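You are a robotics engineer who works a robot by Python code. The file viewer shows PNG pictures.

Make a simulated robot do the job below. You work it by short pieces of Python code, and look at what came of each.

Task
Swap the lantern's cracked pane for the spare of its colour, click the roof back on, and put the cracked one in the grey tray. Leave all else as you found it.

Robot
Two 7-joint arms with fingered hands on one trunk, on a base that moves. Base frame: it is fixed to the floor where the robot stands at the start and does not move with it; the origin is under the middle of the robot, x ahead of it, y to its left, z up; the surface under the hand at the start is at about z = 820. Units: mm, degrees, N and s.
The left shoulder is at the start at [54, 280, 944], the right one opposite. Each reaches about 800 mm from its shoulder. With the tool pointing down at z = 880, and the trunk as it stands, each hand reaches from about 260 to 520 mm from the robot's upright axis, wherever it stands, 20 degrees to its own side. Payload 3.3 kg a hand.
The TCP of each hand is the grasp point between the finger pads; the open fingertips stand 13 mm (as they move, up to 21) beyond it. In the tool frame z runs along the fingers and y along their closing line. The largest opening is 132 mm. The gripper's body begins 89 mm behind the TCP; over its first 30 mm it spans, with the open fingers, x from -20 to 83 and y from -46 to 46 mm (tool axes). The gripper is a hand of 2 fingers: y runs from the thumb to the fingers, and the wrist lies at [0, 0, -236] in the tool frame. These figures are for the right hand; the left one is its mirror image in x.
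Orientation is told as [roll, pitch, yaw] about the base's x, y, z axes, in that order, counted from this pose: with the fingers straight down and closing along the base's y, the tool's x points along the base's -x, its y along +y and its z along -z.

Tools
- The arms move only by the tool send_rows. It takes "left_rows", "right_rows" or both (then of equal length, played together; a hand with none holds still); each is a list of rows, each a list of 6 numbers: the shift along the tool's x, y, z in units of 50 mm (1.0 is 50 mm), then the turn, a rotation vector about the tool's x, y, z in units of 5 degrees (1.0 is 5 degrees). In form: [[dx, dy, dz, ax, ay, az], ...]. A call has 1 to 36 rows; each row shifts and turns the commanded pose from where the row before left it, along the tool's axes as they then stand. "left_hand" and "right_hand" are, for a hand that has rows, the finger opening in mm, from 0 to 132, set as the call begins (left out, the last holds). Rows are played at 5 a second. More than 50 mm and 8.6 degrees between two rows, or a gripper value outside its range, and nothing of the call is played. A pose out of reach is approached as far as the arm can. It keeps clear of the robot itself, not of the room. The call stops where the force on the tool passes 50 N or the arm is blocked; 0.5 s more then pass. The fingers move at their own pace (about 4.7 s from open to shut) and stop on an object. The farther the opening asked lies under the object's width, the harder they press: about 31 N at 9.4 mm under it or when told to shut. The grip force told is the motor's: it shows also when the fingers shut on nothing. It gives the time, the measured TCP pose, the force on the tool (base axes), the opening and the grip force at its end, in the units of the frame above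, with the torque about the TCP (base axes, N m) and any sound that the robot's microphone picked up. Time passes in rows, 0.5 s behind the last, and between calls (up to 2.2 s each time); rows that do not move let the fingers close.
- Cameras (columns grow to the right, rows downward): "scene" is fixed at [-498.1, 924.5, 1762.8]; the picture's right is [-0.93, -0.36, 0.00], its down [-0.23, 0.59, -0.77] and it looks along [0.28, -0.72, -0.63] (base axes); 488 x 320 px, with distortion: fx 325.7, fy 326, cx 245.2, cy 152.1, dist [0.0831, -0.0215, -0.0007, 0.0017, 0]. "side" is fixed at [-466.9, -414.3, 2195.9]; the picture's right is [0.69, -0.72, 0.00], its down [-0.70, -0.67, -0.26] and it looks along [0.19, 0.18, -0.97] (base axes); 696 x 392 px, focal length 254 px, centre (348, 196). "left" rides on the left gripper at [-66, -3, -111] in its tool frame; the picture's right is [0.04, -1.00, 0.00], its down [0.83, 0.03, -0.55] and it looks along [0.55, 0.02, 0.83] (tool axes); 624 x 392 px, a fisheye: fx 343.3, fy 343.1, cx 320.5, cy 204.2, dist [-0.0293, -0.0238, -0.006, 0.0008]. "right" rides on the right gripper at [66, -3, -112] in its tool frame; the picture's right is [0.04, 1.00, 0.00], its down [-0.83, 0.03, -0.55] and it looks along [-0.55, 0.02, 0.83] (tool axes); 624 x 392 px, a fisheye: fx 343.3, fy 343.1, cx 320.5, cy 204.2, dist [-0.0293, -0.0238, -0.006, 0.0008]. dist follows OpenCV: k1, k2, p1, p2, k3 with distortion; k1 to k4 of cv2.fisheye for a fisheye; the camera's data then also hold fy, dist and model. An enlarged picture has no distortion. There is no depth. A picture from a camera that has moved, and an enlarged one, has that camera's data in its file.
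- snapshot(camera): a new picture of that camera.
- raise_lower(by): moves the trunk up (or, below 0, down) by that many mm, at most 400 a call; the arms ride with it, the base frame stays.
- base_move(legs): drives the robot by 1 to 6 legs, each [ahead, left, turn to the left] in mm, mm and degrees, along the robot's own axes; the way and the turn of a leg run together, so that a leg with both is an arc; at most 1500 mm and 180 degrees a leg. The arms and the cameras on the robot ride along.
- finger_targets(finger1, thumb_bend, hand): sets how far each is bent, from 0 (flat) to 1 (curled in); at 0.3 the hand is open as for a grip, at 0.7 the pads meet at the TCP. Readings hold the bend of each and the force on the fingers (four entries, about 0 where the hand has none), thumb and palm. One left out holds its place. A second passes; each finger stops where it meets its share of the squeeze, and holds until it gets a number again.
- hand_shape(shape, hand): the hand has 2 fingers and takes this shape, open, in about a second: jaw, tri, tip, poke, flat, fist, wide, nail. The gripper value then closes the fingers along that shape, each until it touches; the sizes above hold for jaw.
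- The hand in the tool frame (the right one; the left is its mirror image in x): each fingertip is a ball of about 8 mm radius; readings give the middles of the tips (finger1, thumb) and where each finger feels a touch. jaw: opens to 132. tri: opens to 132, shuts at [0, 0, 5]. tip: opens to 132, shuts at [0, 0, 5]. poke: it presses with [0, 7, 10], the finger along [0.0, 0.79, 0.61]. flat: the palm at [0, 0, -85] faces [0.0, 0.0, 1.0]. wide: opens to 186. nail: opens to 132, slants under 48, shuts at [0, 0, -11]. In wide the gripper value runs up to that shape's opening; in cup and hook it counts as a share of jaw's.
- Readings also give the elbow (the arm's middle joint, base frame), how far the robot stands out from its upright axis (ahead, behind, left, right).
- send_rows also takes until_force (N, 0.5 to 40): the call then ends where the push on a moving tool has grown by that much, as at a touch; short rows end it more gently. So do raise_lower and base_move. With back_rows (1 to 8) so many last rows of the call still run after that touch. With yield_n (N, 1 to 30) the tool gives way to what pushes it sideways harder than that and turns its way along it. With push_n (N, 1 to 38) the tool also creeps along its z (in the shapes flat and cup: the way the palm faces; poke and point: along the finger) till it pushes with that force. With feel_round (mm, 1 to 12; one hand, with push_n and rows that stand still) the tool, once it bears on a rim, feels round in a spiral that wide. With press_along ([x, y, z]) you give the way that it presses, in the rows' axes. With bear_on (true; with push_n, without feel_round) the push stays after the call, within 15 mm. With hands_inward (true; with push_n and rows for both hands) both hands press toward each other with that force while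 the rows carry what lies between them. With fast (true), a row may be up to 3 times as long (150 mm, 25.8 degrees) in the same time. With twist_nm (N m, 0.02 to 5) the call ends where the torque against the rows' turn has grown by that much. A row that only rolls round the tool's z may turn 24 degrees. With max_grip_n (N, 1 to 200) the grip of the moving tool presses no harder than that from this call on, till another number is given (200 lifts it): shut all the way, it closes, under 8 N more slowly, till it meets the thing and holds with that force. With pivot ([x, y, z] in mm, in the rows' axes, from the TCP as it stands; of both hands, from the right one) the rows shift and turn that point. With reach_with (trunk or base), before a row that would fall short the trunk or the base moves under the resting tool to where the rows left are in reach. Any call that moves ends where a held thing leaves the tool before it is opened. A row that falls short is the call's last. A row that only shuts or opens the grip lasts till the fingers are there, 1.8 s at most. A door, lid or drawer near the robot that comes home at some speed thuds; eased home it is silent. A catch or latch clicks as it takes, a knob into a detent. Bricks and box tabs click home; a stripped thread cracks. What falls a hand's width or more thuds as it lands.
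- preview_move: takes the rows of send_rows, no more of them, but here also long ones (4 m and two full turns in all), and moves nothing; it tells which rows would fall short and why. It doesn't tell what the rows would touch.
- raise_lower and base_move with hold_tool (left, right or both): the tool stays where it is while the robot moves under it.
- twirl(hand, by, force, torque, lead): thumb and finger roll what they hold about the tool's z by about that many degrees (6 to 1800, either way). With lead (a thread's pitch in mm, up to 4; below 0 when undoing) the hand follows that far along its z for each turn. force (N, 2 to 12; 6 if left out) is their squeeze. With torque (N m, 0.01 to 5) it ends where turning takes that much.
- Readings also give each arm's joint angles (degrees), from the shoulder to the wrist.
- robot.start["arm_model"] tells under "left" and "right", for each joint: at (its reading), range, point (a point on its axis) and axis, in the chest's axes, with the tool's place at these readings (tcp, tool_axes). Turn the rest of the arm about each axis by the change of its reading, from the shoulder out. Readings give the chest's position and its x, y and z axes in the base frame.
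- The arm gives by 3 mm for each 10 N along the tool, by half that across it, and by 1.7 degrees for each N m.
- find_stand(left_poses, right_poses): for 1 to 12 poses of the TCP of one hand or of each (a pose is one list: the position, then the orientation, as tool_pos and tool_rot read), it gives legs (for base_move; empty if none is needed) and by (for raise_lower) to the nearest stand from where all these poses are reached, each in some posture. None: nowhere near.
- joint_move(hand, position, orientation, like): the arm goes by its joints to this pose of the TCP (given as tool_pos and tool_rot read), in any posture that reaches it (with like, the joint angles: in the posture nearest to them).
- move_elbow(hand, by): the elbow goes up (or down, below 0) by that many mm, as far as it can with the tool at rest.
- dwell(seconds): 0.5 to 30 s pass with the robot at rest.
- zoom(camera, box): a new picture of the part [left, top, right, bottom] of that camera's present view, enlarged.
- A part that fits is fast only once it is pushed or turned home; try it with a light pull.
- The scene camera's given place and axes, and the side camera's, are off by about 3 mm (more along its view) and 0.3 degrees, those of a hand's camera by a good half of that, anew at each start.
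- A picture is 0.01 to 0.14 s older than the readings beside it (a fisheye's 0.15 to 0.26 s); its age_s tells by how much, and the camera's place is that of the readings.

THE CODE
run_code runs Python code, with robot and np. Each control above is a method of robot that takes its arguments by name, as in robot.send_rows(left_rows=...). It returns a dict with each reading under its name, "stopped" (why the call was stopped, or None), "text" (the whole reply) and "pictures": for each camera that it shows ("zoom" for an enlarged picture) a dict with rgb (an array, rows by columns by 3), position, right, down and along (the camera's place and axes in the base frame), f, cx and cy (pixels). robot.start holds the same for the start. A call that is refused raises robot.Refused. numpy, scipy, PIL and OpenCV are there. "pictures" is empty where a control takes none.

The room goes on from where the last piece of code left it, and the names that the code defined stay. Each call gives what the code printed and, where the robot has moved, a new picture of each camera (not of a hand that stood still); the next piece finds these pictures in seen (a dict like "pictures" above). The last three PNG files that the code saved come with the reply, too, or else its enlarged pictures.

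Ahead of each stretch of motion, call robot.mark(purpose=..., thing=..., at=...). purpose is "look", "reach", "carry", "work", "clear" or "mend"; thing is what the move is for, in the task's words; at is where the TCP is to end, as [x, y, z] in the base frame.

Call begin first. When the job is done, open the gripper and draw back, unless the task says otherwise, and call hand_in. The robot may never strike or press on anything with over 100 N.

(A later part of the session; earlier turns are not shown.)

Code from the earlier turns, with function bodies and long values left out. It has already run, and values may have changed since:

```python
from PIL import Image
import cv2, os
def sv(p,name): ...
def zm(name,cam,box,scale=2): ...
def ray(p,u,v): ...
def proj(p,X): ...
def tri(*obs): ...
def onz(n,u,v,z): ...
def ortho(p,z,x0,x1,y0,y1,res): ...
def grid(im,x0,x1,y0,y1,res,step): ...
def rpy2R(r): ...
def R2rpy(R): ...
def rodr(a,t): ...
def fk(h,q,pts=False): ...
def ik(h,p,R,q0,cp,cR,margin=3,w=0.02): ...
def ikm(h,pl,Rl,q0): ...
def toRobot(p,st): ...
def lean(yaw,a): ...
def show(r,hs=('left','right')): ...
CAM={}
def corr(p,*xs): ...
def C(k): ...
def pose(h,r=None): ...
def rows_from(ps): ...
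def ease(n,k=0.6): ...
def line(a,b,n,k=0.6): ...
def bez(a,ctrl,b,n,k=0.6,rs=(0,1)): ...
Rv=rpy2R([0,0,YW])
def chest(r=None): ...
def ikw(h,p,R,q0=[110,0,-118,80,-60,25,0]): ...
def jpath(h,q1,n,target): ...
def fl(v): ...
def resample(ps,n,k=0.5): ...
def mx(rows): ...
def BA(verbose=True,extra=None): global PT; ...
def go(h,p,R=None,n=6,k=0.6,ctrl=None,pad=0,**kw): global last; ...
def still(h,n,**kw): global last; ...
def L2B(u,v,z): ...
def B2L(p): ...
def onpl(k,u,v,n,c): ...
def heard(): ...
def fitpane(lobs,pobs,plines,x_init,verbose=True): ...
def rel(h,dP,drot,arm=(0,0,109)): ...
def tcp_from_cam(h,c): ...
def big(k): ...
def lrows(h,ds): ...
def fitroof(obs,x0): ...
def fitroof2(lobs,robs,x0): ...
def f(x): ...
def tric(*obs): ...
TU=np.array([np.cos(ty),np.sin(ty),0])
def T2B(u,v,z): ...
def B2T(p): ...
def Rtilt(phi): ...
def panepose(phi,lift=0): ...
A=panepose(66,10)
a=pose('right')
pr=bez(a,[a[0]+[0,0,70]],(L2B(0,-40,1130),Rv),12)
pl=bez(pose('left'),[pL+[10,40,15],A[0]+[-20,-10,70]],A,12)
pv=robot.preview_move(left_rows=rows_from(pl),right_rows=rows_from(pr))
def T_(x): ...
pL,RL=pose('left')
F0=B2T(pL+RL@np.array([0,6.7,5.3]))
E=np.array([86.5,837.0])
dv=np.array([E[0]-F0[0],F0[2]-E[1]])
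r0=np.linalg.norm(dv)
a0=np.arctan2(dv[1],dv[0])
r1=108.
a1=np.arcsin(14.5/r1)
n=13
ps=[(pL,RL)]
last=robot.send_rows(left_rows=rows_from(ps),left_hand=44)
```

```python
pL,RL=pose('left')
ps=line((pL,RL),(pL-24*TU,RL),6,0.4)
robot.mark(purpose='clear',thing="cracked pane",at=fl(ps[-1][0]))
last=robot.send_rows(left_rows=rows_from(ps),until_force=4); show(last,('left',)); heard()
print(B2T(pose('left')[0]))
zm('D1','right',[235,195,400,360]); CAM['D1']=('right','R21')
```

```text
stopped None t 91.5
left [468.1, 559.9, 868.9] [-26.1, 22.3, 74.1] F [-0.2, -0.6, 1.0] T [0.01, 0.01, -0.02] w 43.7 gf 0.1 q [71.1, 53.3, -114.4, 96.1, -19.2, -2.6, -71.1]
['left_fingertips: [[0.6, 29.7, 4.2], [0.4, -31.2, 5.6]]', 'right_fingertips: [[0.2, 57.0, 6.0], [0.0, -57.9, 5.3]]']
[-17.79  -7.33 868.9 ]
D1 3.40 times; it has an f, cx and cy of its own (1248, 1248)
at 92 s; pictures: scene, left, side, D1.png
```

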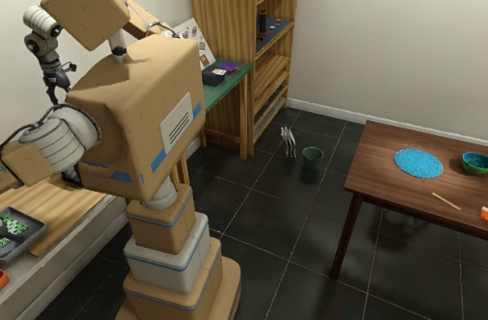

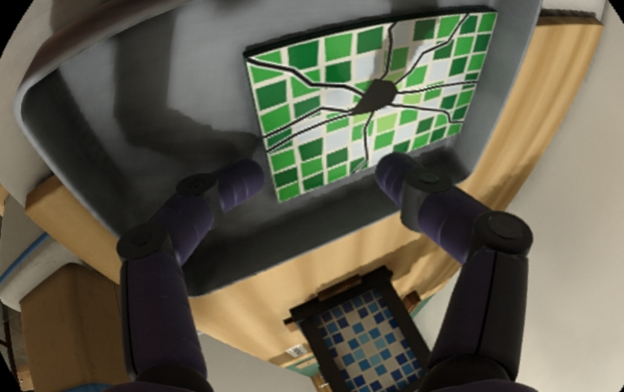

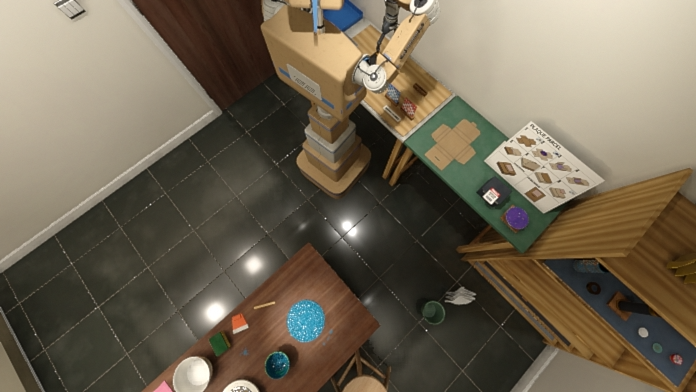

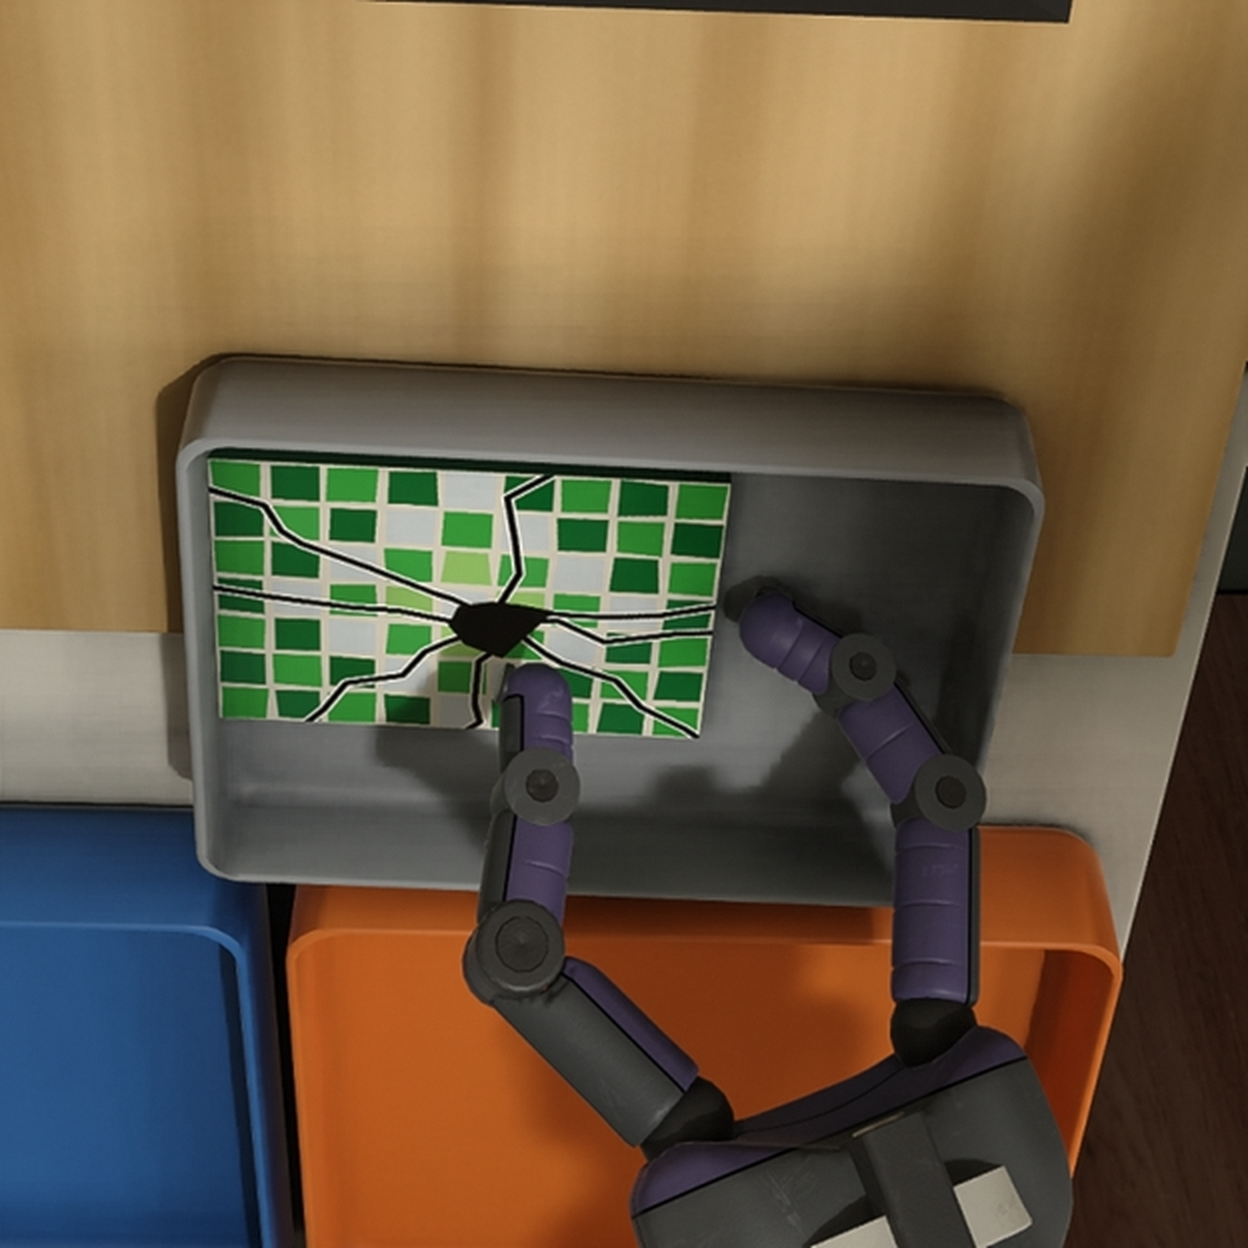

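```python
a=pose('left'); pl=bez(a,[a[0]+[0,0,110]],(L2B(-120,310,1060),a[1]),10,k=0.4)
b=pose('right'); pr=line(b,(L2B(-125,-130,1140),b[1]),10)
pv=robot.preview_move(left_rows=rows_from(pl),right_rows=rows_from(pr)); print(pv['text'],[B2T(p[0]) for p in pl[:4]])
if pv['text'].startswith('every'):
    robot.mark(purpose='clear',thing="cracked pane",at=fl(pl[-1][0]))
    last=robot.send_rows(left_rows=rows_from(pl),right_rows=rows_from(pr),left_hand=100); show(last); heard()
    zm('E1','right',[130,0,400,330]); CAM['E1']=('right','R22')
    zm('E2','scene',[0,160,100,290]);
    zm('E3','side',[375,65,440,125]);
```

```text
every row is in reach
left fingertips at the last pose, as now bent (base frame): [[344.0, 561.0, 1042.0], [400.0, 556.0, 1067.0]]
right fingertips at the last pose, as now bent (base frame): [[280.0, 124.0, 1133.0], [395.0, 117.0, 1133.0]] [array([-17.79,  -7.33, 868.9 ]), array([-18.28,  -7.38, 884.37]), array([-20.34,  -7.57, 903.87]), array([-24.93,  -8.01, 926.53])]
stopped None t 94.0
left [371.5, 560.9, 1059.2] [-26.2, 22.3, 74.2] F [-0.4, -1.5, 0.1] T [-0.01, 0.0, 0.06] w 96.7 gf 0.1 q [100.0, 79.7, -105.0, 140.4, -51.2, -3.5, -47.6]
right [339.1, 121.4, 1137.7] [0.2, -0.4, 86.2] F [-0.5, 0.0, -0.2] T [-0.02, 0.01, 0.05] w 100.0 gf 0.1 q [129.4, 26.5, -100.0, 141.8, -65.9, 27.2, 37.3]
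['left_fingertips: [[-0.2, 57.6, 4.9], [-0.3, -59.1, 4.2]]', 'right_fingertips: [[0.2, 57.0, 6.0], [0.0, -57.9, 5.3]]']
E1 1.44 times; it has an f, cx and cy of its own (1248, 1248)
E2 2.53 times; it has an f, cx and cy of its own (976, 642)
E3 6.53 times; it has an f, cx and cy of its own (1392, 784)
at 94 s; pictures: scene, right, left, side, E1.png, E2.png, E3.png
```

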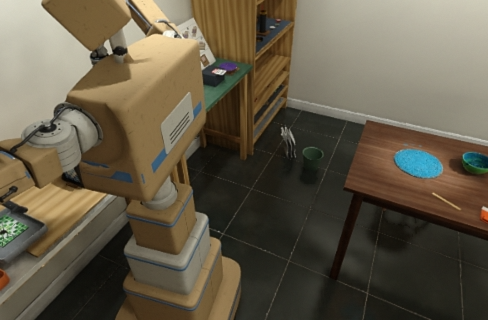

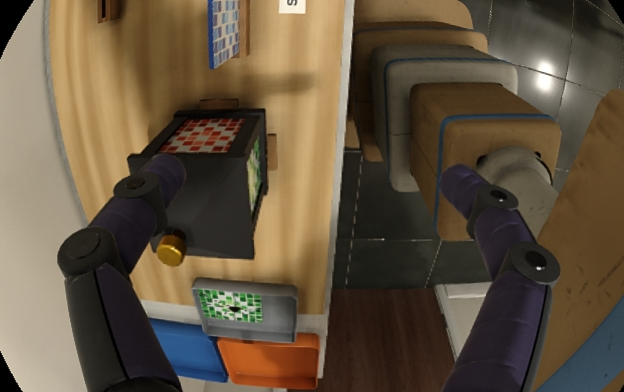

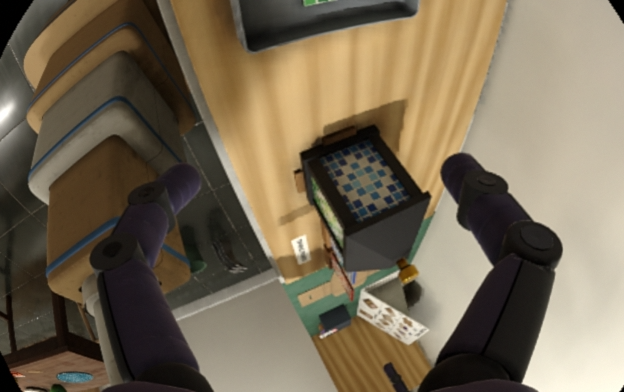

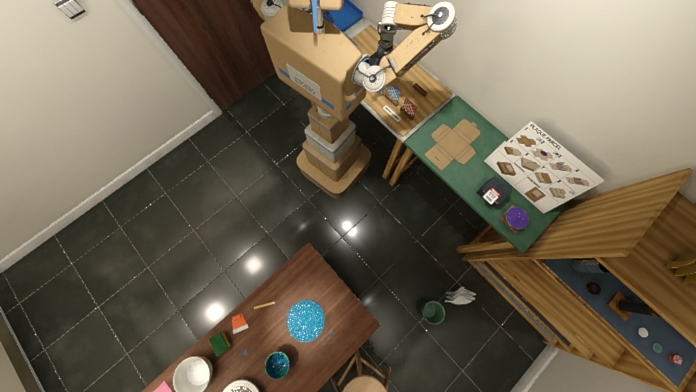

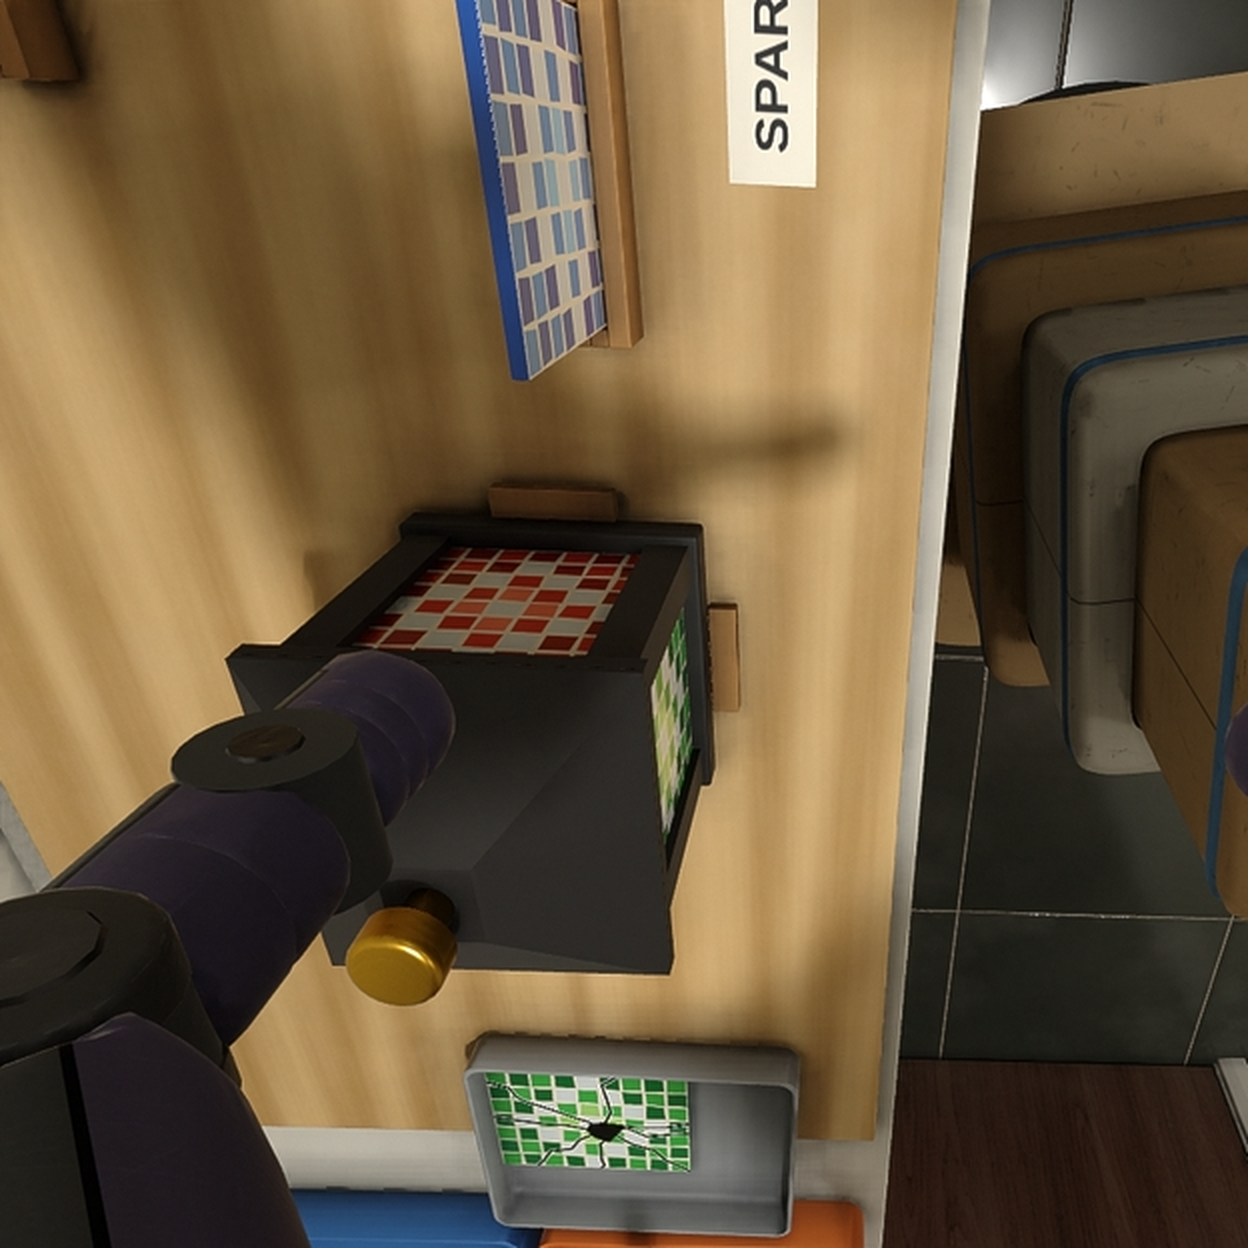

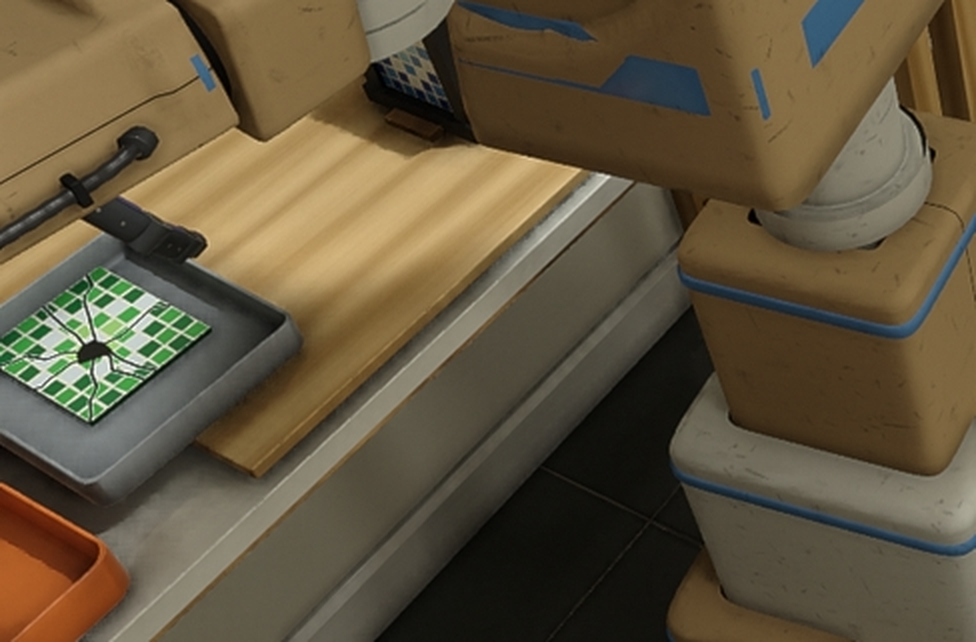

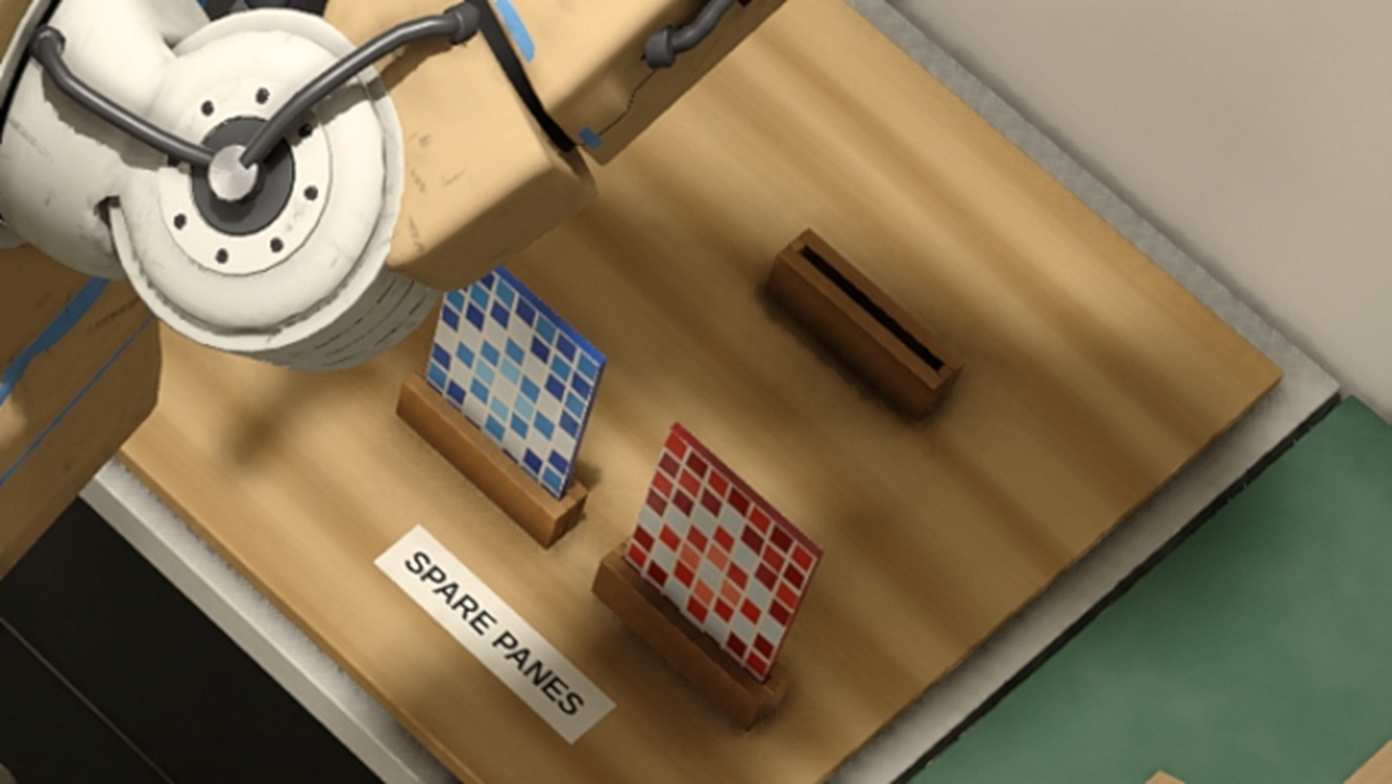

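```python
zm('F1','left',[285,118,440,290]); CAM['F1']=('left','L20')
im=np.asarray(Image.open('F1.png')).copy()
pts=[PT[k] for k in ['roofFL','roofFLb','roofFR','roofBL','roofBR','knob','cleatFL','lab1','lab2']]
for u,v in proj(C('F1'),pts): cv2.circle(im,(int(round(u)),int(round(v))),5,(255,0,255),1)
Image.fromarray(im).save('F1.png')
```

```text
F1 3.38 times; it has an f, cx and cy of its own (1248, 1248)
at 94 s; pictures: F1.png
```

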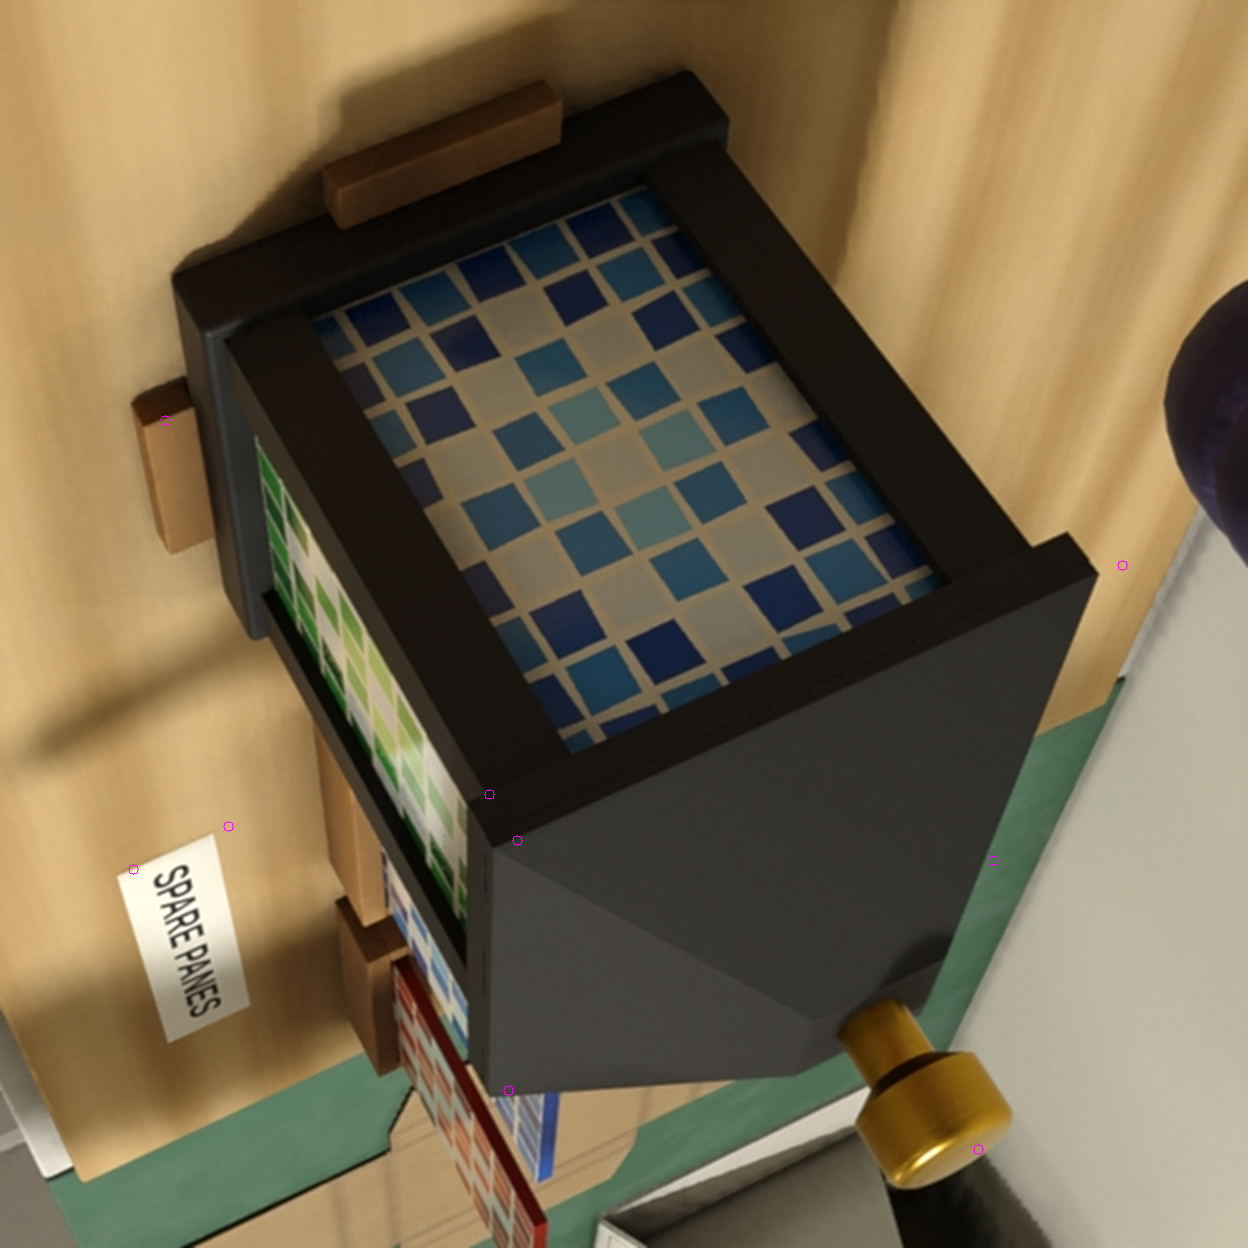

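Request:
hand_in()

```text
Handed in.
```

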